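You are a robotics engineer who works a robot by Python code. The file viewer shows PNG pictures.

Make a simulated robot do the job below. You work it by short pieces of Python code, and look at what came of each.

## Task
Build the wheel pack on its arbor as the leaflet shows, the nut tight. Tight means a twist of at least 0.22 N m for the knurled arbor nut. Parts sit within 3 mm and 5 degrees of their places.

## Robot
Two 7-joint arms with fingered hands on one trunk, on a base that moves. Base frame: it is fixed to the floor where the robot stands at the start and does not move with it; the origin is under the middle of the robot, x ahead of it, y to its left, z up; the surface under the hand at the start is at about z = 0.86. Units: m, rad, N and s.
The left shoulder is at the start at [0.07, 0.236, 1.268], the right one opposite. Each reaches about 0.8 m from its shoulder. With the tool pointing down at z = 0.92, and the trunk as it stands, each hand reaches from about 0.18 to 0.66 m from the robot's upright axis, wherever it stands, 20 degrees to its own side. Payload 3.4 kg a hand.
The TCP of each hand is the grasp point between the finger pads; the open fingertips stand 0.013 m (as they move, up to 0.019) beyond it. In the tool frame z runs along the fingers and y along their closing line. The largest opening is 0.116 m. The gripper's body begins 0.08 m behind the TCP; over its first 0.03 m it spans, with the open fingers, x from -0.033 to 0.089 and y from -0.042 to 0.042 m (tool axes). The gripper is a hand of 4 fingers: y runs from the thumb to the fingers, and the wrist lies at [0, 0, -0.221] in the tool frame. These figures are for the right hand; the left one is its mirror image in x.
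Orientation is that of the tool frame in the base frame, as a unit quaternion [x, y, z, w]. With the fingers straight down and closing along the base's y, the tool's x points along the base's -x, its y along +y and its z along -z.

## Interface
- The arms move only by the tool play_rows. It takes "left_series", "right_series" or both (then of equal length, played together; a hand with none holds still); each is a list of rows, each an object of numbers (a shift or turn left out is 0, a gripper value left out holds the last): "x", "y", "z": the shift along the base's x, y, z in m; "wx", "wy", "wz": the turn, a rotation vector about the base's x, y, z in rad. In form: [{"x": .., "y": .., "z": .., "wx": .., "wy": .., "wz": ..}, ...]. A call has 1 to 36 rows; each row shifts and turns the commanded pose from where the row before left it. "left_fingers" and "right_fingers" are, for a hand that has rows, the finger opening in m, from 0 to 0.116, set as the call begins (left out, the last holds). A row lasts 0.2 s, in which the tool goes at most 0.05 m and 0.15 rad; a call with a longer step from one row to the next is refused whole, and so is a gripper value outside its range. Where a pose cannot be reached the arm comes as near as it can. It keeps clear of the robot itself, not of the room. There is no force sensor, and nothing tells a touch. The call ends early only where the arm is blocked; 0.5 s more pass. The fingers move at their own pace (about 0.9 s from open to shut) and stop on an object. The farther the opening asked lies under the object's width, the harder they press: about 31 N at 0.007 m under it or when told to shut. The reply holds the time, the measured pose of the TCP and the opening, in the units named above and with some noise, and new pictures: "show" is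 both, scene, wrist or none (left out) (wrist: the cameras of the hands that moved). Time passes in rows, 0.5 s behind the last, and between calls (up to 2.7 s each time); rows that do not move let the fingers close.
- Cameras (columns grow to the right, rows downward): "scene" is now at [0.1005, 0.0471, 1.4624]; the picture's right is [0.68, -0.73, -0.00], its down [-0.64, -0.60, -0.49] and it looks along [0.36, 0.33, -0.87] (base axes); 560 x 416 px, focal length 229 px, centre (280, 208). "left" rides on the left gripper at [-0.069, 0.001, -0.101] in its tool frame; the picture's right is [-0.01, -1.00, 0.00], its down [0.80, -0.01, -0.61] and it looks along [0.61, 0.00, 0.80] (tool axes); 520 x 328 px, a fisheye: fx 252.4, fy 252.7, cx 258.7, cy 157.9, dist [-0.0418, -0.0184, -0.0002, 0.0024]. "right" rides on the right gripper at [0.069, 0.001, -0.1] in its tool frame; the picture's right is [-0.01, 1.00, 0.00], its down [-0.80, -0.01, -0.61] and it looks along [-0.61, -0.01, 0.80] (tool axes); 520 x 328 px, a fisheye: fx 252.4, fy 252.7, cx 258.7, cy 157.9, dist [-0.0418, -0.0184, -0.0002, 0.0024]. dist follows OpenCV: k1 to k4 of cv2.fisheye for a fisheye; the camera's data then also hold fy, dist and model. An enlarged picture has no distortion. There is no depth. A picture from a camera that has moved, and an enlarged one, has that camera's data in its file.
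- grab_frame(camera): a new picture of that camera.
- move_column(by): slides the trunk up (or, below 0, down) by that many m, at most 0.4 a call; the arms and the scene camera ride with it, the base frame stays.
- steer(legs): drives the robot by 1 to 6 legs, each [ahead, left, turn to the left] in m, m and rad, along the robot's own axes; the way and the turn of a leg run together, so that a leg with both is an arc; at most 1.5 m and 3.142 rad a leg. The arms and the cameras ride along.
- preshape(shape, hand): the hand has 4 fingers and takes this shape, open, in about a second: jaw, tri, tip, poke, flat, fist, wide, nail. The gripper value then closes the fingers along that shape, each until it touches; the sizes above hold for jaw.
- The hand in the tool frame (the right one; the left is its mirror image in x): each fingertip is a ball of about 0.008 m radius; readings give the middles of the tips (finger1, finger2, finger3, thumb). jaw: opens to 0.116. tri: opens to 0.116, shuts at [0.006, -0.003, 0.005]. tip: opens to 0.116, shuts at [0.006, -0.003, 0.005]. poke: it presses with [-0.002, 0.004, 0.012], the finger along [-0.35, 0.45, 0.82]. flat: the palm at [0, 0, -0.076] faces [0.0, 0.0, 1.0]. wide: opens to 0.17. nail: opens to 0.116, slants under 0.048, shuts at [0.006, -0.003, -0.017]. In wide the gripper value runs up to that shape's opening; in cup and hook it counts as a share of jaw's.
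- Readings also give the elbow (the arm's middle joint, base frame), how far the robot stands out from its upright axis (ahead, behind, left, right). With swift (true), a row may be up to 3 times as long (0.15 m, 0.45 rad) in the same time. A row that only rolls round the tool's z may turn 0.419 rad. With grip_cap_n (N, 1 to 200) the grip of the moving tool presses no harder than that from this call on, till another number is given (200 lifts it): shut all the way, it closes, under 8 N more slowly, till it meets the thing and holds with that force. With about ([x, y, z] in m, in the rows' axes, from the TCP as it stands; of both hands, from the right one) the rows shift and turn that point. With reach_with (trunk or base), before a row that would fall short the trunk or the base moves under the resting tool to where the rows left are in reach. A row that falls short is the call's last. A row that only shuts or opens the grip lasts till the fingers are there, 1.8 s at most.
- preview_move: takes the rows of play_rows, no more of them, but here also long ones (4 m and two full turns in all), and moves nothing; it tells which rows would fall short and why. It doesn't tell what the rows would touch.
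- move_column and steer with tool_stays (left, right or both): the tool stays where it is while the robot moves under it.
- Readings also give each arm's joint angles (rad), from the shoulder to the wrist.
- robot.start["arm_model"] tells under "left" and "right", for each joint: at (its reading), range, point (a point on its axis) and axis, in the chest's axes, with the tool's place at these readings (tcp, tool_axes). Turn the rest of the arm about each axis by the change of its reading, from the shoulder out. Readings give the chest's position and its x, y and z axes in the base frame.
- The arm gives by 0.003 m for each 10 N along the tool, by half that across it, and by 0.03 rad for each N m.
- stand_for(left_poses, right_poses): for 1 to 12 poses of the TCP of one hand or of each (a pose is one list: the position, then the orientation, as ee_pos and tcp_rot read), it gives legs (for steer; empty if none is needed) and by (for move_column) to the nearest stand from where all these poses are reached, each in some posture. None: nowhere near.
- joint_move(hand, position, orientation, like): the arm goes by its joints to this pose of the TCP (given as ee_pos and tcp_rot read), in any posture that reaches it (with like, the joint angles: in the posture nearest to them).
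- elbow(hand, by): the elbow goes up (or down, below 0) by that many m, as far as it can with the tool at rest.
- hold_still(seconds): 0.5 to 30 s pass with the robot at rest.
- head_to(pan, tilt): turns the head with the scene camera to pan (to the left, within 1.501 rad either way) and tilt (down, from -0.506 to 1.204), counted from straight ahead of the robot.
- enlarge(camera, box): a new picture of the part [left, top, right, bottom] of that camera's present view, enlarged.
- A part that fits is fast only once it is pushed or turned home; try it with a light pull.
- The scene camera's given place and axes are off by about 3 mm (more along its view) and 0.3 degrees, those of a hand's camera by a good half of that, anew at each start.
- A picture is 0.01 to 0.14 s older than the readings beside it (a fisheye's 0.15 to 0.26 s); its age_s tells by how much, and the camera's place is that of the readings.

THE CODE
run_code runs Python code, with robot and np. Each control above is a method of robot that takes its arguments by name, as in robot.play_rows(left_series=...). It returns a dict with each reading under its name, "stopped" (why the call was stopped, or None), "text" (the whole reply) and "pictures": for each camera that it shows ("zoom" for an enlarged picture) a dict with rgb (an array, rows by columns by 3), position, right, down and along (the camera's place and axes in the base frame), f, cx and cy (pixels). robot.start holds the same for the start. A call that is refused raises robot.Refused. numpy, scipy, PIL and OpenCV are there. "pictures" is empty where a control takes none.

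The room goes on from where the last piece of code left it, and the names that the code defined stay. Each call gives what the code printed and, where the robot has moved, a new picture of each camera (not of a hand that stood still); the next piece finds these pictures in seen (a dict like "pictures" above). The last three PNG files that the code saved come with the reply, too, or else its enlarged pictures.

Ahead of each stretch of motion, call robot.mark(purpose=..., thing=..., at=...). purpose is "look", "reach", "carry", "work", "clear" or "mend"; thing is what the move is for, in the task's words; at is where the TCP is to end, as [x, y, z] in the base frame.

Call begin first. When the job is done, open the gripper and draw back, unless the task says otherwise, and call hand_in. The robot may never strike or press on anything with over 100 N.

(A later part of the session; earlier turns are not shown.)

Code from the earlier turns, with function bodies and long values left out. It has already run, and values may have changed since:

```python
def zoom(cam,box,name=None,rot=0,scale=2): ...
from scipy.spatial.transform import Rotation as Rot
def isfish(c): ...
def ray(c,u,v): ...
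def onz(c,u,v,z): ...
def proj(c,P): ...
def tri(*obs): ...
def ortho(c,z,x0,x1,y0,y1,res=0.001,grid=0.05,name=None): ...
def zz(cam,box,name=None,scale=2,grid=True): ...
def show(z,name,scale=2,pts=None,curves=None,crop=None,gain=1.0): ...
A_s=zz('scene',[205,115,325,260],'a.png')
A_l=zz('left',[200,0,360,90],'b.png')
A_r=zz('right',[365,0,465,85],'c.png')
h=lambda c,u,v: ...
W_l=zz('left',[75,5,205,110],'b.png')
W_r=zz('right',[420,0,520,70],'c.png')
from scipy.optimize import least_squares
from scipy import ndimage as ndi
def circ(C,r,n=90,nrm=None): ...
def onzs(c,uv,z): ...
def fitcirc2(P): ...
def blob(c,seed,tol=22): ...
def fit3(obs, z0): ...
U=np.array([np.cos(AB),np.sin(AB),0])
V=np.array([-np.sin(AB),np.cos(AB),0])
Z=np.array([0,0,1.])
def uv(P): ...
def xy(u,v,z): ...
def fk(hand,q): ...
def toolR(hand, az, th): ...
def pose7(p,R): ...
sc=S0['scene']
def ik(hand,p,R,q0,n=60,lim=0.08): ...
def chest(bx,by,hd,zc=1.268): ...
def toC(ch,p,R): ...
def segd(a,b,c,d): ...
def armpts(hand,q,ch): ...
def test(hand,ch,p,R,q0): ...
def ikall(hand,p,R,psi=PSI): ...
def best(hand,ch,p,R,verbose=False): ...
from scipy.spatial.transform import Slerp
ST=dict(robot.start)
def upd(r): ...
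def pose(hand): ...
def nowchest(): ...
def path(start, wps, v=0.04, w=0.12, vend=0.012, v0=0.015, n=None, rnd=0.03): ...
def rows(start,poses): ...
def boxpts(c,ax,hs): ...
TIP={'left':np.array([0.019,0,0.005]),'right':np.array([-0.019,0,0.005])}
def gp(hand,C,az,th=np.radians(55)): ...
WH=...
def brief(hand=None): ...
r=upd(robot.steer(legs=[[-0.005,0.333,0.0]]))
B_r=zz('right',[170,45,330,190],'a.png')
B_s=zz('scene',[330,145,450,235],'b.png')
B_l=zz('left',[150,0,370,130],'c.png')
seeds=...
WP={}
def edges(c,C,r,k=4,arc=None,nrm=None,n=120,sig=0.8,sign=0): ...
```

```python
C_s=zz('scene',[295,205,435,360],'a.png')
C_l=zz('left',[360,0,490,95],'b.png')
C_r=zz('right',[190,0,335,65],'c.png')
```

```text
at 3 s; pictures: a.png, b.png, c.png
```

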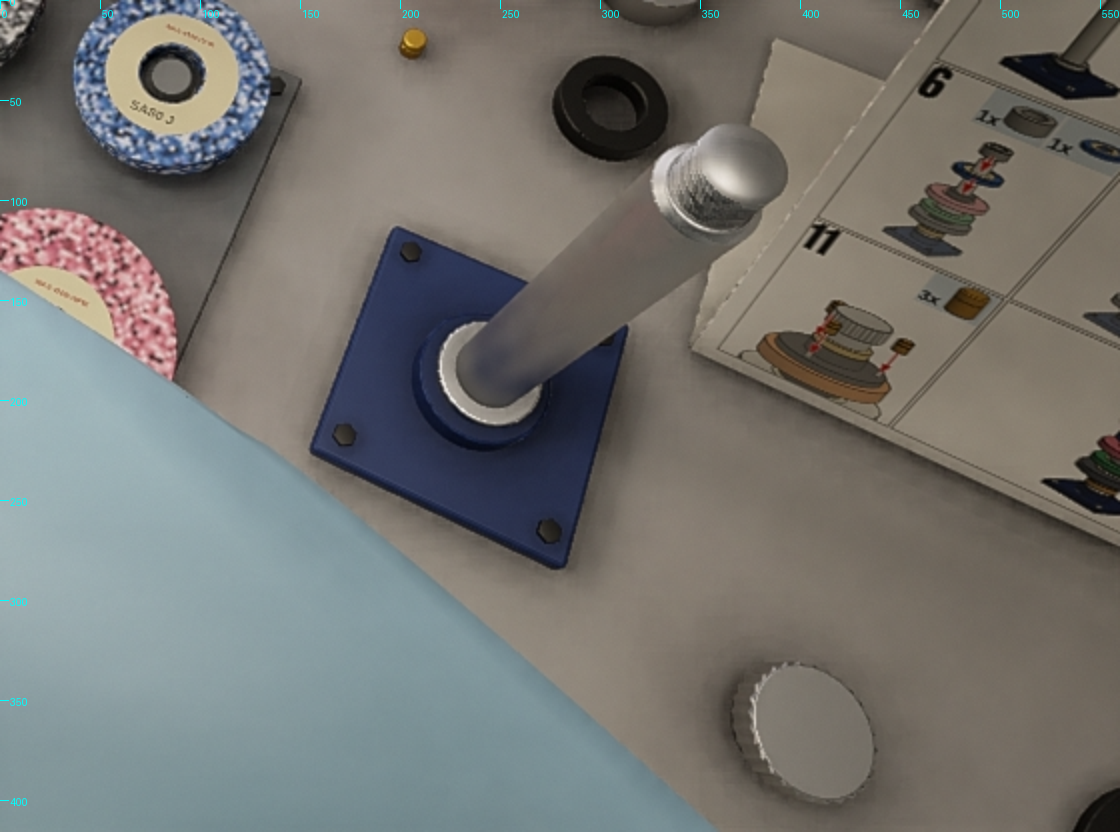

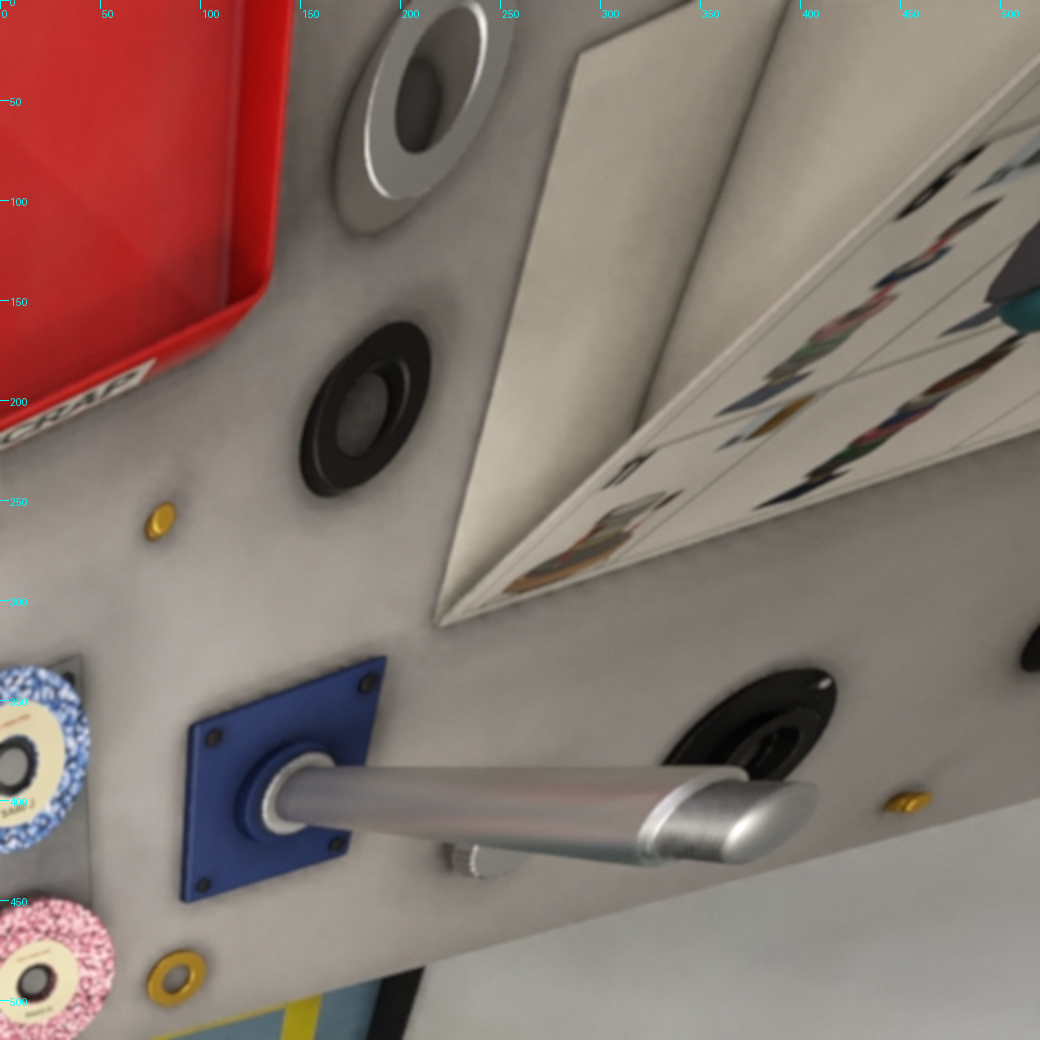

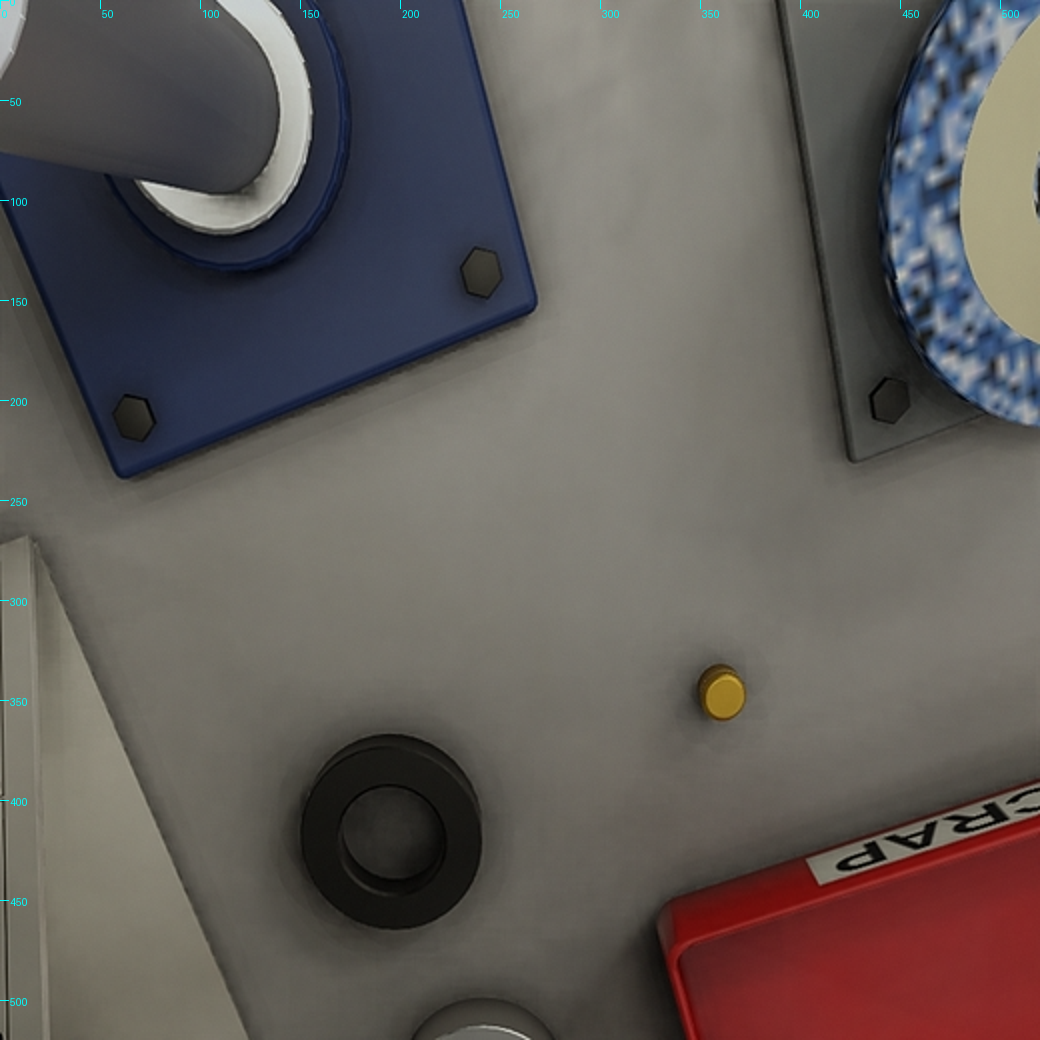

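```python
OBS=[]  # (camtype, reading id, cam, name, u, v)
def add(ct,rid,c,d,s=2):
    for n,(u,v) in d.items(): OBS.append((ct,rid,c,n,u/s,v/s))
add('scene',0,A_s,{'bNL':(368,520),'bNR':(534,590),'bFR':(617,442),'nut':(717,722),'cap1':(501,217),'rb':(367,257),'black1':(670,266),'silver':(731,151),'foot0':(703,459),'trayNR':(596,135),'blue':(251,231),'grey':(45,151)})
add('left',0,A_l,{'bNL':(210,524),'bNR':(480,426),'bFR':(396,56),'bFL':(90,186),'nut':(847,414),'washer':(255,740)})
add('right',0,A_r,{'bNL':(495,154),'bNR':(183,289),'bFR':(169,601),'bFL':(432,504),'cap1':(457,776),'rb':(643,584),'foot0':(49,680),'trayNR':(392,937)})
add('right',0,W_r,{'washer':(410,333)})
add('left',0,W_l,{'rb':(743,210)})
add('scene',1,C_s,{'bNL':(344,434),'bNR':(549,531),'bFL':(410,251),'nut':(815,731),'cap1':(414,41),'black1':(613,102),'foot':(776,40),'foot0':(693,346),'blue':(172,73)})
add('left',1,C_l,{'bNL':(204,886),'bNR':(338,844),'bFR':(369,683),'bFL':(215,737),'cap1':(164,518),'washer':(178,976),'foot':(581,53),'foot0':(440,626),'trayNR':(266,283)})
add('right',1,C_r,{'bFR':(132,419),'bFL':(481,274),'rb':(891,400),'cap1':(724,697),'foot0':(31,536)})
add('right',1,B_r,{'ring':(720,815),'silver':(575,526),'black1':(484,268),'flange':(297,826),'trayFR':(872,778),'trayNR':(765,378),'foot':(377,547)})
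add('scene',1,B_s,{'ring':(547,176),'silver':(501,492),'trayFR':(388,106),'trayNR':(262,468)})
P_s=dict(sc);k=560/2/ (1120/2)
for n,o in seeds.items():
    for rid,(c,s) in enumerate(o):
        x,_=fitcirc2(onzs(c,blob(c,s),0.90));u,v=proj(c,[x[0],x[1],0.90]);OBS.append(('left',rid,c,n,u,v))
add('scene',0,sc,{'ring':(306.3,116.6),'trayFR':(290.5,108.6)},s=1)
CAL={k:np.zeros(6) for k in ('scene','left','right')}
def corr(c,d,e=None):
    A=np.c_[c['right'],c['down'],c['along']];u_,_,vt=np.linalg.svd(A);A=u_@vt
    d=d if e is None else d+e
    A2=A@Rot.from_rotvec(d[:3]).as_matrix();o=dict(c);o['right'],o['down'],o['along']=A2.T;o['position']=np.array(c['position'])+A@d[3:];return o
def BA(verbose=True):
    names=sorted({o[3] for o in OBS});names=[n for n in names if len({(o[0],o[1]) for o in OBS if o[3]==n})>1]
    ob=[o for o in OBS if o[3] in names];rd=sorted({(o[0],o[1]) for o in ob});cams=['scene','left','right']
    P0=np.array([tri(*[(o[2],o[4],o[5]) for o in ob if o[3]==n])[0] for n in names])
    pri={'scene':np.r_[[0.004]*3,0.002,0.002,0.004],'left':np.r_[[0.0025]*3,0.0012,0.0012,0.002],'right':np.r_[[0.0025]*3,0.0012,0.0012,0.002]}
    pe=np.r_[[0.0012]*3,[0.0005]*3]
    dirs=[]
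    for o in ob:
        c=corr(o[2],np.zeros(6));A=np.c_[c['right'],c['down'],c['along']];dirs.append((A,A.T@ray(c,o[4],o[5]),np.array(c['position'])))
    As=np.array([d[0] for d in dirs]);Ds=np.array([d[1] for d in dirs]);Ps=np.array([d[2] for d in dirs])
    ic=np.array([cams.index(o[0]) for o in ob]);ir=np.array([rd.index((o[0],o[1])) for o in ob]);ip=np.array([names.index(o[3]) for o in ob])
    def f(x):
        M=x[:18].reshape(3,6);Er=x[18:18+6*len(rd)].reshape(-1,6);P=x[18+6*len(rd):].reshape(-1,3)
        d=M[ic]+Er[ir];D=np.einsum('nij,nj->ni',As,Rot.from_rotvec(d[:,:3]).apply(Ds));O=Ps+np.einsum('nij,nj->ni',As,d[:,3:])
        return np.r_[(np.cross(P[ip]-O,D)/0.0005).ravel(),np.concatenate([M[i]/pri[c] for i,c in enumerate(cams)]),(Er/pe).ravel()]
    r=least_squares(f,np.r_[np.zeros(18+6*len(rd)),P0.ravel()],x_scale=0.001,loss='soft_l1',f_scale=2.0)
    for i,c in enumerate(cams): CAL[c]=r.x[6*i:6*i+6]
    P=r.x[18+6*len(rd):].reshape(-1,3);e=np.linalg.norm(r.fun[:3*len(ob)].reshape(-1,3),axis=1)*0.5
    sd=np.sqrt(np.diag(np.linalg.inv(r.jac.T@r.jac)))[18+6*len(rd):].reshape(-1,3)
    if verbose:
        for c in cams: print(c,CAL[c].round(4))
        for i,n in enumerate(names): print(n,P[i].round(4),uv(P[i]),'sd',(sd[i]*1e3).round(1),'res',e[ip==i].round(1))
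    return dict(zip(names,P))
PT=BA()
```

```text
scene [-0.0057 -0.0004  0.0022 -0.0025  0.0004  0.0003]
left [-0.0005 -0.0006 -0.0014 -0.0011 -0.0006  0.0002]
right [-0.0018 -0.0014  0.0035 -0.0018  0.0005 -0.0008]
bFL [0.3339 0.4106 0.8739] [0.4463 0.2844 0.8739] sd [1.4 1.3 1.7] res [0.3 0.3 0.3 0.1 0.3]
bFR [0.364  0.3189 0.8747] [0.446  0.1879 0.8747] sd [1.4 1.3 1.6] res [0.2 0.3 0.3 0.5 0.4]
bNL [0.2425 0.3803 0.8742] [0.35   0.2844 0.8742] sd [1.4 1.3 1.6] res [0.3 0.2 0.3 0.2 0.7]
bNR [0.2726 0.2889 0.8747] [0.3498 0.1882 0.8747] sd [1.4 1.3 1.6] res [0.1 0.2 0.6 0.2 0.3]
black1 [0.4742 0.3818 0.8713] [0.5703 0.2129 0.8713] sd [1.5 1.3 1.9] res [0.2 0.4 0.4]
blue [0.3148 0.5544 0.8995] [0.4735 0.4269 0.8995] sd [1.4 1.3 1.7] res [0.4 0.5 0.1 0.2]
cap1 [0.4337 0.4811 0.869 ] [0.5633 0.3198 0.869 ] sd [1.4 1.3 1.7] res [0.8 0.2 1.1 0.2 0.2]
foot [0.5785 0.3369 0.8575] [0.6552 0.1374 0.8575] sd [1.7 1.4 2.1] res [0.3 0.1 0.4]
foot0 [0.3929 0.2831 0.8645] [0.4621 0.1448 0.8645] sd [1.4 1.3 1.7] res [0.5 0.4 0.8 0.7 0.9]
green [0.0834 0.7746 0.8997] [0.3233 0.7088 0.8997] sd [1.7 1.7 2.4] res [0. 0.]
grey [0.2704 0.6884 0.9016] [0.4736 0.5681 0.9016] sd [1.4 1.4 1.9] res [0.3 0.4 0.1]
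nut [0.2783 0.1725 0.8901] [0.3185 0.0759 0.8901] sd [1.4 1.4 1.9] res [0.4 0.3 0.4]
orange [0.2264 0.8219 0.9023] [0.4739 0.7086 0.9023] sd [1.5 1.8 2.4] res [0. 0.]
pink [0.1716 0.5073 0.903 ] [0.3228 0.4273 0.903 ] sd [1.4 1.3 1.9] res [0. 0.]
rb [0.3613 0.5189 0.866 ] [0.5065 0.3785 0.866 ] sd [1.4 1.4 1.9] res [0.3 0.3 0.3 0. ]
ring [0.6912 0.4674 0.8721] [0.8033 0.2257 0.8721] sd [2.2 1.5 2.4] res [0.9 0.1 0.9]
silver [0.5582 0.4094 0.8812] [0.6588 0.2126 0.8812] sd [1.7 1.4 2.1] res [0.2 0.3 0.2]
trayFR [0.6572 0.5207 0.8958] [0.7878 0.287  0.8958] sd [2.2 1.5 2.5] res [1.  0.4 1.8]
trayNR [0.5019 0.4684 0.8946] [0.6239 0.2863 0.8946] sd [1.5 1.3 1.7] res [0.8 2.2 0.8 1.2 1.1]
washer [0.1675 0.3688 0.8656] [0.2752 0.2972 0.8656] sd [1.4 1.3 1.8] res [0.5 0.8 1.7]
white [0.1272 0.6409 0.8997] [0.3227 0.5681 0.8997] sd [1.5 1.4 2.1] res [0.2 0.2]
at 3 s; pictures: none, as the robot has not moved
```

```python
def cc(c,ct): return corr(c,CAL[ct])
def zc(cam,box): return cc(zz(cam,box),cam)
def zat(cam,P,rad):
    # enlarged, calibrated picture round the 3D point P, about rad metres each way
    g=robot.grab_frame(camera=cam)['pictures'][cam];c=cc(g,cam);P=np.asarray(P,float)
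    d=P-c['position'];d/=np.linalg.norm(d);e1=np.cross(d,c['down']);e1/=np.linalg.norm(e1);e2=np.cross(d,e1)
    q=proj(c,np.array([P+rad*(np.cos(a)*e1+np.sin(a)*e2) for a in np.linspace(0,6.28,12)]));H,W=g['rgb'].shape[:2]
    b=[max(0,q[:,0].min()),max(0,q[:,1].min()),min(W,q[:,0].max()),min(H,q[:,1].max())]
    return zc(cam,b)
ARB=np.array([0.3033,0.3497,0]);ZB=0.860
print('top',tri((cc(A_s,'scene'),413/2,63/2),(cc(A_l,'left'),106,200),(cc(C_s,'scene'),742/2,168/2),(cc(C_l,'left'),770/2,822/2)))
print('collar',tri((cc(A_s,'scene'),489/2,460/2),(cc(A_l,'left'),145,156),(cc(A_r,'right'),179,196),(cc(C_s,'scene'),491/2,372/2)))
def arbmodel(): return [circ(ARB+z*Z,r,60) for z,r in ((0.897,0.022),(0.897,0.015),(1.0,0.015),(1.06,0.015),(1.12,0.015),(1.145,0.011))]
D_s=zat('scene',ARB+1.13*Z,0.04);show(D_s,'a.png',curves=arbmodel())
show(cc(W_r,'right'),'b.png',curves=arbmodel())
show(cc(A_s,'scene'),'c.png',curves=arbmodel())
```

```text
top (array([0.30381986, 0.34940343, 1.14722352]), [0.0010024958250203606, 0.0010420046531644878, 0.0008551155028117811, 0.0014291039205609954])
collar (array([0.30278243, 0.34902424, 0.89837097]), [0.001192669705258707, 0.0005948229447073003, 0.0005761287973539328, 0.0010204840641161773])
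at 3 s; pictures: a.png, b.png, c.png
```

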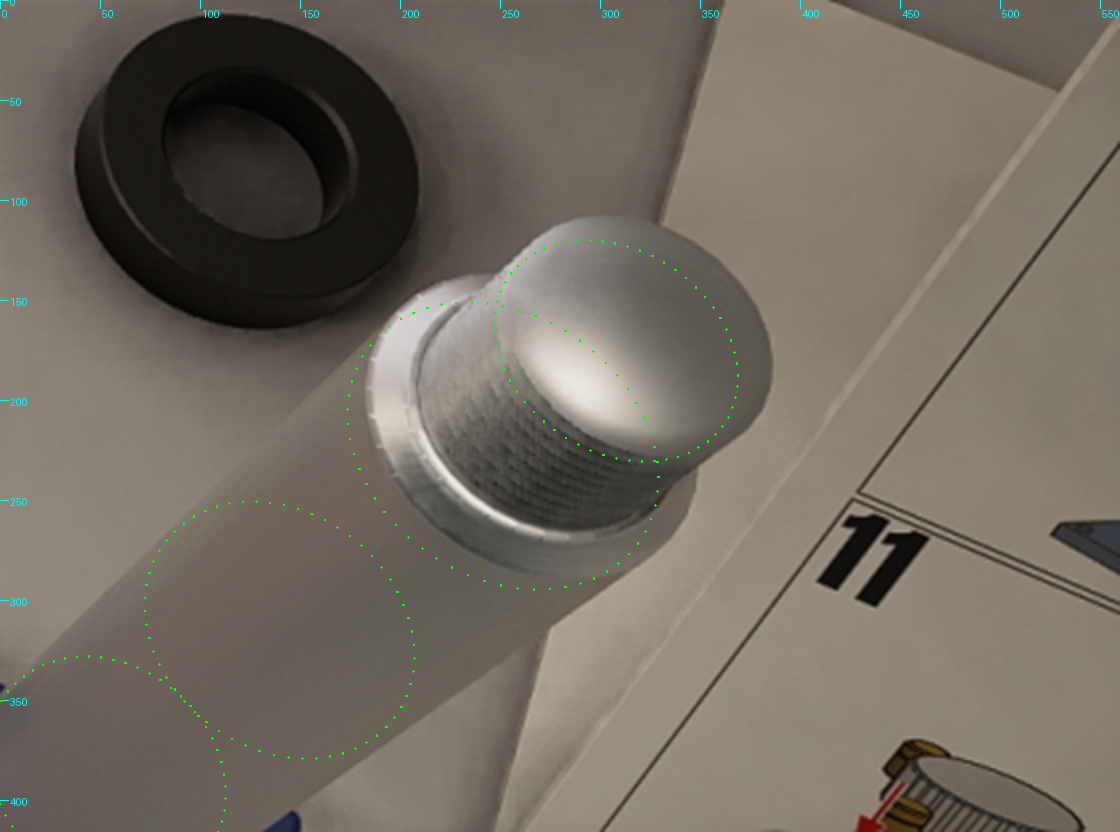

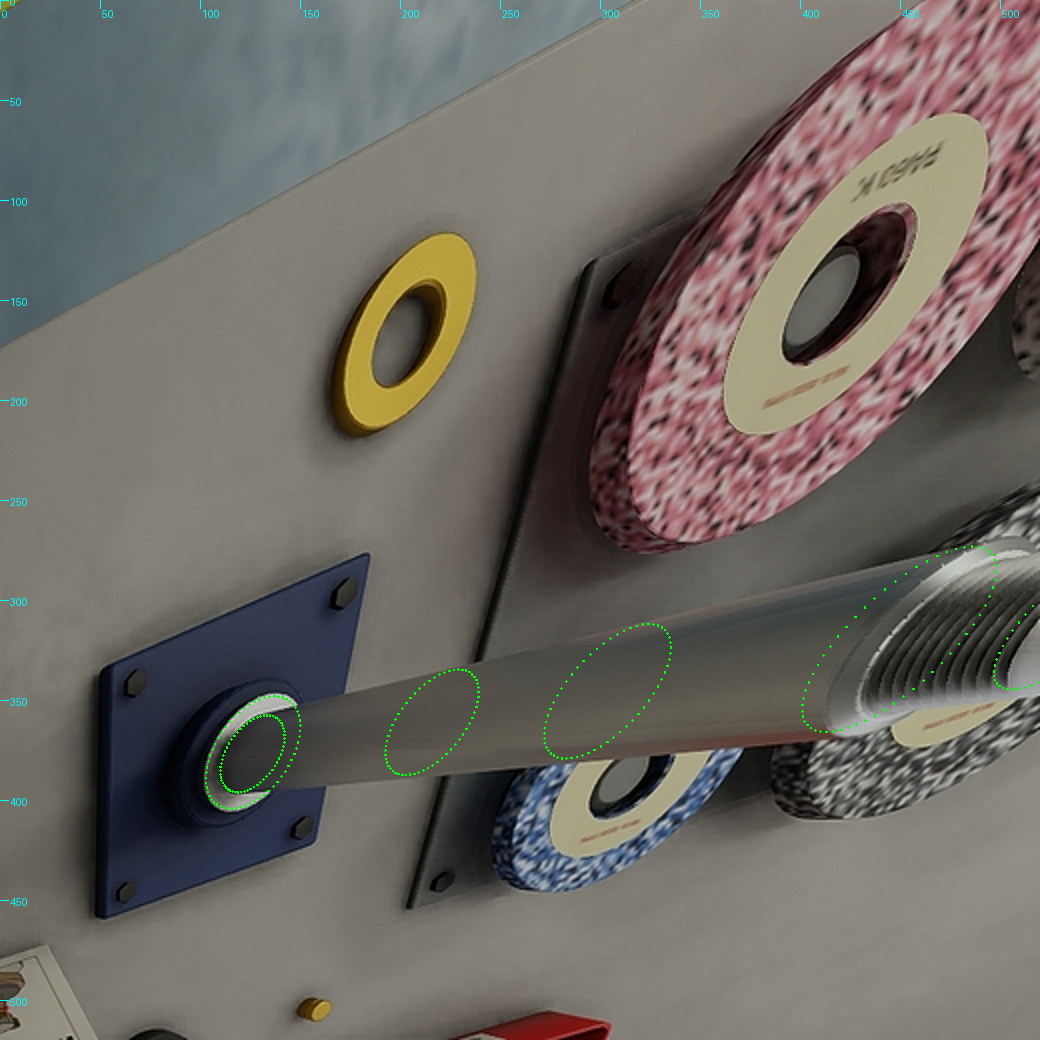

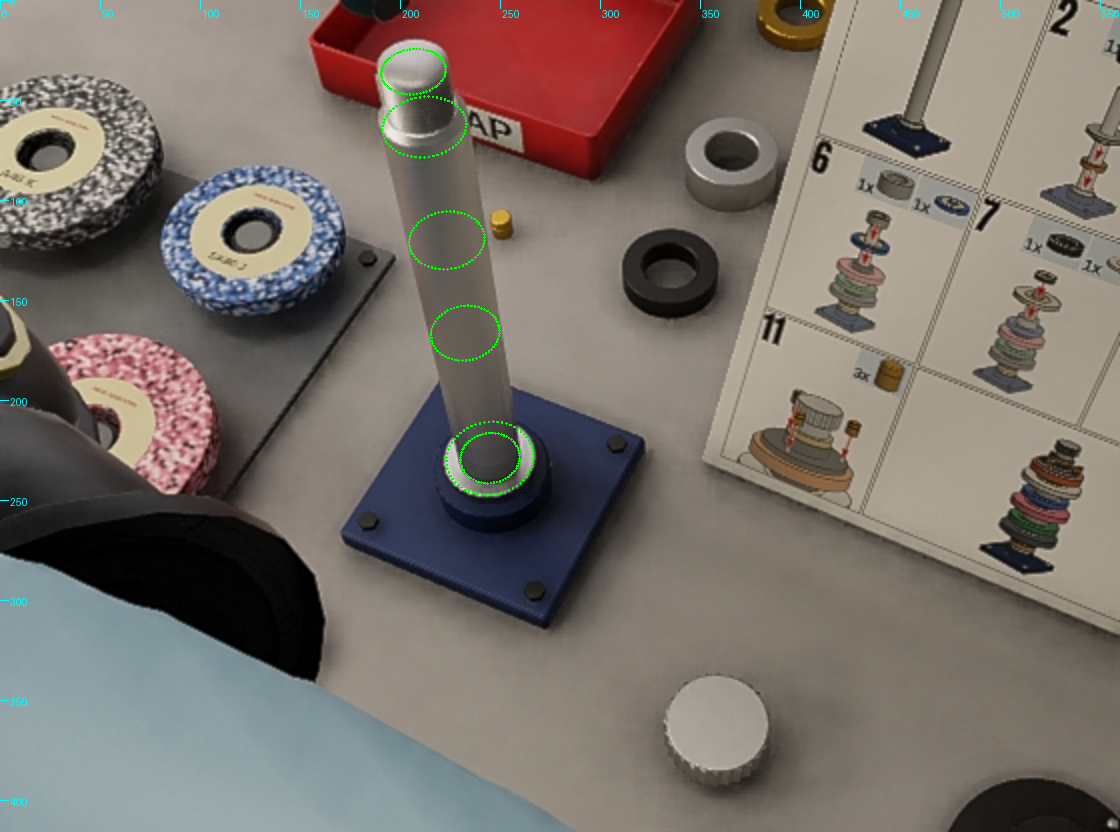

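```python
ZT=1.150
def simq(hand,poses,q=None):
    ch=nowchest();q=np.array(ST[hand+'_joint angles']) if q is None else q;out=[]
    for p,R in poses:
        q,ok=ik(hand,*toC(ch,p,R),q,lim=0.03);P,t=armpts(hand,q,ch)
        d=min(segd(P[1],P[3],ARB+0.87*Z,ARB+ZT*Z),segd(P[3],P[5],ARB+0.87*Z,ARB+ZT*Z),segd(P[5],t-0.08*R[:,2],ARB+0.87*Z,ARB+ZT*Z))
        out.append((ok,q.round(2),uv(P[3]).round(2),round(float(d),3)))
    return out
def plan(hand,wps,pv=True,every=4,**k):
    st=pose(hand);ps=path(st,wps,**k);rw=rows(st,ps)
    if pv:
        s=simq(hand,ps);print(hand,len(rw),'rows')
        for i in sorted(set(list(range(0,len(s),every))+[len(s)-1])): print('  ',i,*s[i])
        print('  ',robot.preview_move(**{hand+'_series':rw})['text'].split('\n')[0])
    return rw
wl=[gp('left',xy(0.765,0.285,1.07),-1.0)]
Rp=toolR('right',0.9+np.pi,-np.radians(50))
wr=[(np.array([0.37,0.20,1.22]),Slerp([0,1],Rot.from_matrix([pose('right')[1],Rp]))(0.45).as_matrix()),(np.array([0.31,0.0,1.10]),Rp)]
rl=plan('left',wl,v=0.045,w=0.13);rr=plan('right',wr,v=0.045,w=0.13)
```

```text
left 13 rows
   0 True [ 0.63  2.31 -0.03  2.23 -0.67  1.65 -1.14] [0.22 0.75 1.43] 0.351
   4 True [ 0.14  2.2   0.16  2.23 -0.95  1.04 -1.2 ] [0.31 0.73 1.43] 0.305
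   8 True [-0.59  2.29  0.44  1.96 -1.17  0.38 -1.38] [0.42 0.68 1.41] 0.305
   12 True [-1.12  2.36  0.78  1.6  -0.87  0.18 -1.98] [0.48 0.64 1.34] 0.338
   every row is in reach
right 13 rows
   0 True [ 1.86  0.08 -1.32  1.43  1.81 -1.85 -0.18] [0.35 0.   1.35] 0.189
   4 True [ 1.73  0.85 -1.14  2.21  1.75 -1.71 -0.48] [ 0.22 -0.16  1.31] 0.202
   8 False [ 1.41  1.98 -1.18  2.48  2.03 -1.04 -1.77] [-0.06 -0.15  1.29] 0.318
   12 True [ 1.56  2.32 -1.66  2.36  2.27 -0.99 -2.7 ] [-0.13 -0.08  1.27] 0.362
   right hand would fall short: row 8, 9, 10, 11, 12, 13 (row 8: joint 4 at its end (1 is at the shoulder); short by 0.032 m and 0.087 rad; another posture of the arm reaches the last pose; with reach_with the robot looks for a place from which the rows are in reach)
at 3 s; pictures: scene
```

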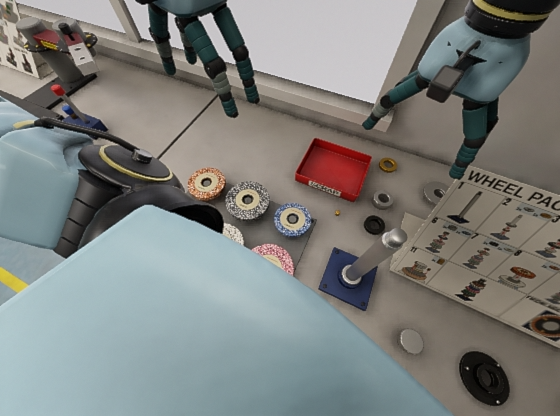

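```python
def qat(hand,ch,p,R,psi):
    o=ikall(hand,*toC(ch,p,R),psi=np.radians([psi]))
    if o is None: return None
    Q,El,mg,_,_,_=o;i=np.argsort(-mg)[:2]
    return [(Q[k].round(2),round(float(mg[k]),2)) for k in sorted(i)],uv(ch[1]@El[0]+ch[0]).round(2)
F=nowchest();b=xy(-0.10,0.32,0);Pst=chest(b[0],b[1],0)
for n,ch,g in [('view',F,wl[0]),('ring',F,gp('left',xy(0.803,0.226,0.869),-1.0)),('ringup',F,gp('left',xy(0.62,0.33,1.19),-1.2)),('top',Pst,gp('left',ARB+1.17*Z,-1.2)),('bot',Pst,gp('left',ARB+0.905*Z,-1.2)),('top',Pst,gp('left',ARB+1.17*Z,-0.785)),('bot',Pst,gp('left',ARB+0.905*Z,-0.785))]+[(k,Pst,gp('left',PT[k]-0.008*Z,-0.785)) for k in WH]:
    for psi in (55,80): print(n,psi,qat('left',ch,*g,psi))
```

```text
view 55 ([(array([ 0.83,  0.73, -0.68,  1.6 ,  1.18, -0.93,  1.39]), 0.91), (array([ 0.83,  0.73, -0.68,  1.6 , -1.96,  0.93, -1.75]), 0.9)], array([0.46, 0.64, 1.14]))
view 80 ([(array([ 1.23,  0.92, -1.27,  1.6 ,  1.42, -0.65,  1.5 ]), 0.91), (array([ 1.23,  0.92, -1.27,  1.6 , -1.72,  0.65, -1.64]), 0.91)], array([0.47, 0.66, 1.21]))
ring 55 ([(array([ 0.85,  0.33, -0.92,  0.79,  1.5 , -0.5 ,  0.76]), 0.73), (array([ 0.85,  0.33, -0.92,  0.79, -1.64,  0.5 , -2.38]), 0.62)], array([0.46, 0.53, 1.1 ]))
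ring 80 ([(array([ 1.02,  0.4 , -1.38,  0.79,  1.97, -0.34,  0.69]), 0.76), (array([ 1.02,  0.4 , -1.38,  0.79, -1.17,  0.34, -2.45]), 0.55)], array([0.48, 0.54, 1.13]))
ringup 55 ([(array([ 0.68,  0.99, -0.29,  2.15,  1.48, -1.24,  1.51]), 0.36), (array([ 0.68,  0.99, -0.29,  2.15, -1.67,  1.24, -1.64]), 0.36)], array([0.42, 0.7 , 1.16]))
ringup 80 ([(array([ 1.29,  1.32, -1.03,  2.15,  1.72, -0.87,  1.49]), 0.36), (array([ 1.29,  1.32, -1.03,  2.15, -1.42,  0.87, -1.65]), 0.36)], array([0.41, 0.75, 1.25]))
top 55 ([(array([ 0.85,  0.79, -0.59,  2.16,  1.2 , -1.21,  1.72]), 0.35), (array([ 0.85,  0.79, -0.59,  2.16, -1.95,  1.21, -1.42]), 0.35)], array([0.26, 0.64, 1.15]))
top 80 ([(array([ 1.37,  1.05, -1.19,  2.16,  1.37, -0.86,  1.84]), 0.35), (array([ 1.37,  1.05, -1.19,  2.16, -1.77,  0.86, -1.3 ]), 0.35)], array([0.26, 0.69, 1.25]))
bot 55 ([(array([ 0.31,  0.74, -0.75,  1.88,  0.92, -0.63,  1.36]), 0.63), (array([ 0.31,  0.74, -0.75,  1.88, -2.23,  0.63, -1.78]), 0.63)], array([0.17, 0.66, 1.07]))
bot 80 ([(array([ 0.79,  0.93, -1.35,  1.88,  0.78, -0.37,  1.83]), 0.63), (array([ 0.79,  0.93, -1.35,  1.88, -2.36,  0.37, -1.32]), 0.51)], array([0.23, 0.67, 1.14]))
top 55 ([(array([ 0.9 ,  0.68, -0.71,  2.3 ,  0.72, -1.47,  2.25]), 0.22), (array([ 0.9 ,  0.68, -0.71,  2.3 , -2.42,  1.47, -0.89]), 0.22)], array([0.27, 0.61, 1.15]))
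top 80 ([(array([ 1.39,  0.92, -1.21,  2.3 ,  0.87, -1.19,  2.53]), 0.22), (array([ 1.39,  0.92, -1.21,  2.3 , -2.27,  1.19, -0.62]), 0.22)], array([0.28, 0.66, 1.24]))
bot 55 ([(array([ 0.38,  0.73, -0.98,  2.01,  0.08, -0.8 ,  2.37]), 0.51), (array([ 0.38,  0.73, -0.98,  2.01, -3.06,  0.8 , -0.77]), -0.2)], array([0.18, 0.65, 1.07]))
bot 80 ([(array([ 0.9 ,  0.85, -1.57,  2.01, -0.01, -0.78,  2.87]), 0.14), (array([ 0.9 ,  0.85, -1.57,  2.01,  3.13,  0.78, -0.28]), -0.27)], array([0.25, 0.65, 1.14]))
pink 55 ([(array([-0.83,  0.59,  0.14,  2.34,  0.74, -0.53,  1.27]), 0.17), (array([-0.83,  0.59,  0.14,  2.34, -2.4 ,  0.53, -1.87]), 0.17)], array([-0.05,  0.72,  1.1 ]))
pink 80 ([(array([-0.88,  1.01,  0.05,  2.34,  0.2 , -0.34,  2.09]), 0.17), (array([-0.88,  1.01,  0.05,  2.34, -2.94,  0.34, -1.05]), -0.08)], array([0.02, 0.77, 1.15]))
white 55 ([(array([-0.82,  0.25,  0.66,  2.14,  1.46, -0.96,  0.44]), 0.33), (array([-0.82,  0.25,  0.66,  2.14, -1.68,  0.96, -2.71]), 0.3)], array([-0.1 ,  0.66,  1.07]))
white 80 ([(array([-1.08,  0.57,  0.58,  2.14,  1.71, -0.6 ,  0.43]), 0.08), (array([-1.08,  0.57,  0.58,  2.14, -1.44,  0.6 , -2.71]), 0.08)], array([-0.08,  0.73,  1.14]))
green 55 ([(array([-0.7 ,  0.36,  0.96,  1.73,  1.69, -1.28,  0.17]), 0.45), (array([-0.7 ,  0.36,  0.96,  1.73, -1.45,  1.28, -2.97]), 0.03)], array([-0.06,  0.68,  1.07]))
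green 80 ([(array([-1.  ,  0.58,  0.83,  1.73,  2.04, -0.98,  0.07]), 0.15), (array([ 2.14,  2.56, -2.31,  1.73,  2.04, -0.98,  0.07]), 0.0)], array([-0.07,  0.74,  1.13]))
blue 55 ([(array([-0.19,  0.76, -0.09,  1.88,  1.  , -0.61,  1.23]), 0.64), (array([-0.19,  0.76, -0.09,  1.88, -2.15,  0.61, -1.91]), 0.64)], array([0.09, 0.7 , 1.07]))
blue 80 ([(array([-0.02,  1.12, -0.47,  1.88,  0.89, -0.33,  1.66]), 0.64), (array([-0.02,  1.12, -0.47,  1.88, -2.25,  0.33, -1.48]), 0.61)], array([0.14, 0.74, 1.14]))
grey 55 ([(array([-0.38,  0.69,  0.37,  1.72,  1.49, -0.84,  0.62]), 0.77), (array([-0.38,  0.69,  0.37,  1.72, -1.65,  0.84, -2.52]), 0.48)], array([0.05, 0.71, 1.07]))
grey 80 ([(array([-0.54,  1.02,  0.22,  1.72,  1.83, -0.53,  0.58]), 0.61), (array([-0.54,  1.02,  0.22,  1.72, -1.31,  0.53, -2.57]), 0.44)], array([0.07, 0.76, 1.14]))
orange 55 ([(array([-0.32,  0.77,  0.59,  1.3 ,  1.75, -1.12,  0.23]), 0.83), (array([-0.32,  0.77,  0.59,  1.3 , -1.4 ,  1.12, -2.91]), 0.09)], array([0.07, 0.73, 1.09]))
orange 80 ([(array([-0.53,  1.01,  0.41,  1.3 ,  2.17, -0.89,  0.12]), 0.62), (array([-0.53,  1.01,  0.41,  1.3 , -0.98,  0.89, -3.03]), -0.02)], array([0.07, 0.76, 1.14]))
at 3 s; pictures: none, as the robot has not moved
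```

```python
def jsim(hand,q1,n=9):
    ch=nowchest();q0=np.array(ST[hand+'_joint angles'])
    for t in np.linspace(0,1,n):
        q=q0+t*(np.array(q1)-q0);P,tc=armpts(hand,q,ch)
        d=min(segd(P[a],P[b] if b else tc,ARB+0.87*Z,ARB+ZT*Z) for a,b in ((1,3),(3,5),(5,0)))
        print('  %.2f'%t,'tcp',uv(tc).round(2),'wr',uv(P[5]).round(2),'el',uv(P[3]).round(2),'arb %.3f'%d)
PARK=gp('right',xy(0.40,-0.02,1.10),0.9,np.radians(95))
for psi in (30,45,60): print(psi,qat('right',F,*PARK,psi))
qr=qat('right',F,*PARK,45)[0];qr=[q for q,m in qr if q[5]<0][0];jsim('right',qr)
ql=qat('left',F,*wl[0],65)[0];ql=[q for q,m in ql if q[5]<0][0];print(ql);jsim('left',ql)
```

```text
30 ([(array([-0.26,  0.39,  0.52,  1.99,  2.12, -1.47,  0.33]), 0.52), (array([-0.26,  0.39,  0.52,  1.99, -1.02,  1.47, -2.81]), 0.19)], array([ 0.02, -0.02,  1.02]))
45 ([(array([-0.38,  0.59,  0.45,  1.99,  2.3 , -1.3 ,  0.21]), 0.52), (array([-0.38,  0.59,  0.45,  1.99, -0.84,  1.3 , -2.94]), 0.07)], array([-0.01, -0.06,  1.05]))
60 ([(array([-0.5 ,  0.8 ,  0.4 ,  1.99,  2.51, -1.16,  0.04]), 0.35), (array([-0.5 ,  0.8 ,  0.4 ,  1.99, -0.63,  1.16, -3.1 ]), -0.1)], array([-0.03, -0.1 ,  1.1 ]))
  0.00 tcp [0.51 0.27 1.23] wr [0.51 0.27 1.45] el [0.35 0.02 1.36] arb 0.138
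  0.12 tcp [0.48 0.29 1.22] wr [0.52 0.22 1.42] el [ 0.36 -0.    1.29] arb 0.123
  0.25 tcp [0.47 0.29 1.22] wr [0.54 0.15 1.38] el [ 0.35 -0.02  1.22] arb 0.119
  0.38 tcp [0.47 0.27 1.23] wr [0.54 0.07 1.32] el [ 0.31 -0.04  1.15] arb 0.114
  0.50 tcp [0.48 0.22 1.22] wr [ 0.52 -0.    1.25] el [ 0.26 -0.05  1.09] arb 0.112
  0.62 tcp [0.48 0.15 1.2 ] wr [ 0.47 -0.07  1.18] el [ 0.2  -0.05  1.05] arb 0.128
  0.75 tcp [0.47 0.08 1.17] wr [ 0.41 -0.13  1.13] el [ 0.13 -0.06  1.03] arb 0.167
  0.88 tcp [0.43 0.02 1.14] wr [ 0.33 -0.17  1.1 ] el [ 0.06 -0.06  1.03] arb 0.217
  1.00 tcp [ 0.4  -0.03  1.12] wr [ 0.26 -0.2   1.1 ] el [-0.01 -0.06  1.05] arb 0.263
[ 0.96  0.82 -0.89  1.6   1.27 -0.82  1.44]
  0.00 tcp [0.44 0.55 1.28] wr [0.44 0.56 1.5 ] el [0.21 0.74 1.43] arb 0.345
  0.12 tcp [0.47 0.47 1.3 ] wr [0.47 0.59 1.48] el [0.24 0.77 1.4 ] arb 0.286
  0.25 tcp [0.52 0.42 1.37] wr [0.51 0.62 1.46] el [0.27 0.78 1.36] arb 0.309
  0.38 tcp [0.58 0.41 1.44] wr [0.55 0.63 1.42] el [0.31 0.79 1.32] arb 0.351
  0.50 tcp [0.67 0.44 1.46] wr [0.59 0.62 1.38] el [0.35 0.78 1.28] arb 0.351
  0.62 tcp [0.77 0.45 1.42] wr [0.62 0.6  1.33] el [0.38 0.76 1.24] arb 0.351
  0.75 tcp [0.83 0.42 1.32] wr [0.65 0.56 1.29] el [0.41 0.73 1.21] arb 0.351
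  0.88 tcp [0.83 0.36 1.19] wr [0.67 0.5  1.25] el [0.44 0.69 1.18] arb 0.351
  1.00 tcp [0.77 0.28 1.09] wr [0.67 0.43 1.22] el [0.46 0.65 1.17] arb 0.334
at 3 s; pictures: none, as the robot has not moved
```

```python
def jm(hand,g,like):
    q=pose7(*g);return upd(robot.joint_move(hand=hand,position=q[:3],orientation=q[3:],like=[float(a) for a in like]))
robot.mark(purpose='clear',thing='right hand out of the way of the arbor',at=PARK[0].tolist())
r=jm('right',PARK,qr);brief('right')
g1=gp('left',xy(0.67,0.33,1.15),-1.05)
ql=[q for q,m in qat('left',nowchest(),*g1,65)[0] if q[5]<0][0];print(ql);jsim('left',ql)
```

```text
right tcp [0.3847 0.1002 1.1177] pinch uv [ 0.4008 -0.021   1.0992] tilt 94.9 w 0.1158 q [0.058, 1.749, -0.759, 1.997, 0.482, 1.089, 2.241] elb [ 0.03 -0.19  1.3 ]
t 6.8 base [-0.0076, 0.3374, 0.01] chest [-0.005, 0.3358, 1.2705] stopped None
[ 0.75  1.08 -0.53  2.06  1.37 -1.01  1.57]
  0.00 tcp [0.44 0.55 1.28] wr [0.44 0.55 1.5 ] el [0.21 0.74 1.44] arb 0.342
  0.12 tcp [0.46 0.45 1.3 ] wr [0.46 0.57 1.48] el [0.24 0.76 1.41] arb 0.266
  0.25 tcp [0.48 0.38 1.36] wr [0.48 0.58 1.46] el [0.26 0.77 1.38] arb 0.269
  0.38 tcp [0.53 0.36 1.43] wr [0.51 0.58 1.44] el [0.29 0.78 1.35] arb 0.335
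  0.50 tcp [0.6  0.38 1.47] wr [0.53 0.58 1.41] el [0.32 0.78 1.31] arb 0.350
  0.62 tcp [0.68 0.4  1.45] wr [0.55 0.56 1.38] el [0.35 0.77 1.28] arb 0.350
  0.75 tcp [0.73 0.4  1.37] wr [0.56 0.54 1.35] el [0.38 0.76 1.25] arb 0.350
  0.88 tcp [0.73 0.37 1.27] wr [0.58 0.51 1.32] el [0.4  0.74 1.21] arb 0.350
  1.00 tcp [0.67 0.32 1.17] wr [0.58 0.48 1.3 ] el [0.42 0.71 1.18] arb 0.284
at 7 s; pictures: scene, right, left
```

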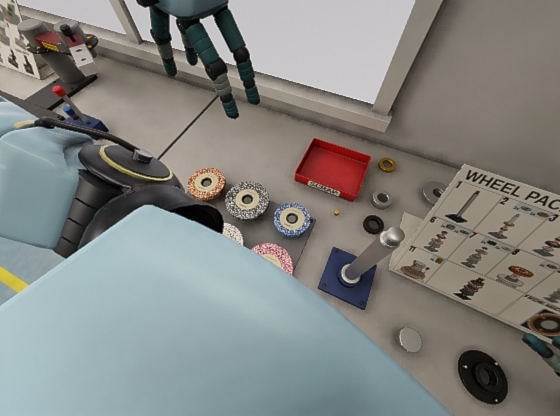

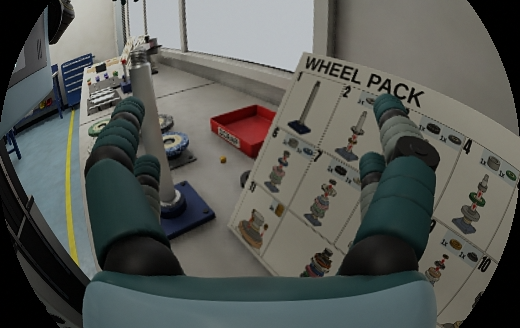

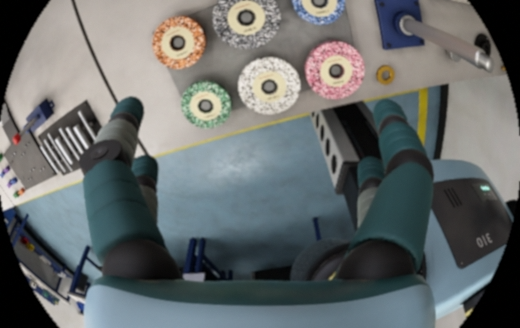

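```python
robot.mark(purpose='reach',thing='brass ring',at=gp('left',xy(0.803,0.226,0.869),-1.0)[0].tolist())
r=jm('left',g1,ql);brief('left');print(ST['left_fingertips'])
```

```text
left tcp [0.5376 0.5215 1.1691] pinch uv [0.6713 0.3313 1.1506] tilt 55.2 w 0.1162 q [0.789, 1.119, -0.586, 2.066, 1.384, -0.976, 1.59] elb [0.42 0.72 1.19]
t 10.5 base [-0.0076, 0.3374, 0.01] chest [-0.0036, 0.3357, 1.2686] stopped None
[[-0.0198, 0.0665, 0.0046], [0.019, 0.0652, 0.0052], [0.019, -0.0657, 0.0056], [-0.0195, -0.0662, 0.0047]]
at 11 s; pictures: scene, left
```

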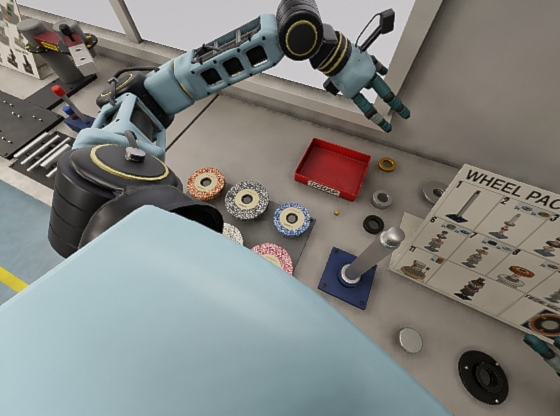

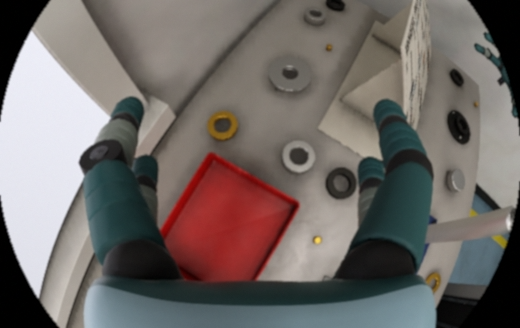

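```python
E1=zc('left',[255,0,375,105]);show(E1,'a.png')
E2=zc('left',[195,95,365,255]);show(E2,'b.png')
def ortho_uv(c,z,u0,u1,v0,v1,res=0.0005,grid=0.02,name=None,gain=1.0):
    c2=dict(c)
    Rb=np.array([U,V,Z])
    for k in ('position','right','down','along'): c2[k]=Rb@np.array(c[k])
    if gain!=1: c2['rgb']=(255*(c['rgb']/255.)**(1/gain)).astype(np.uint8)
    return ortho(c2,z,u0,u1,v0,v1,res,grid,name)
ortho_uv(E1,0.872,0.55,0.92,-0.33,0.17,name='c.png',grid=0.05)
```

```text
at 11 s; pictures: a.png, b.png, c.png
```

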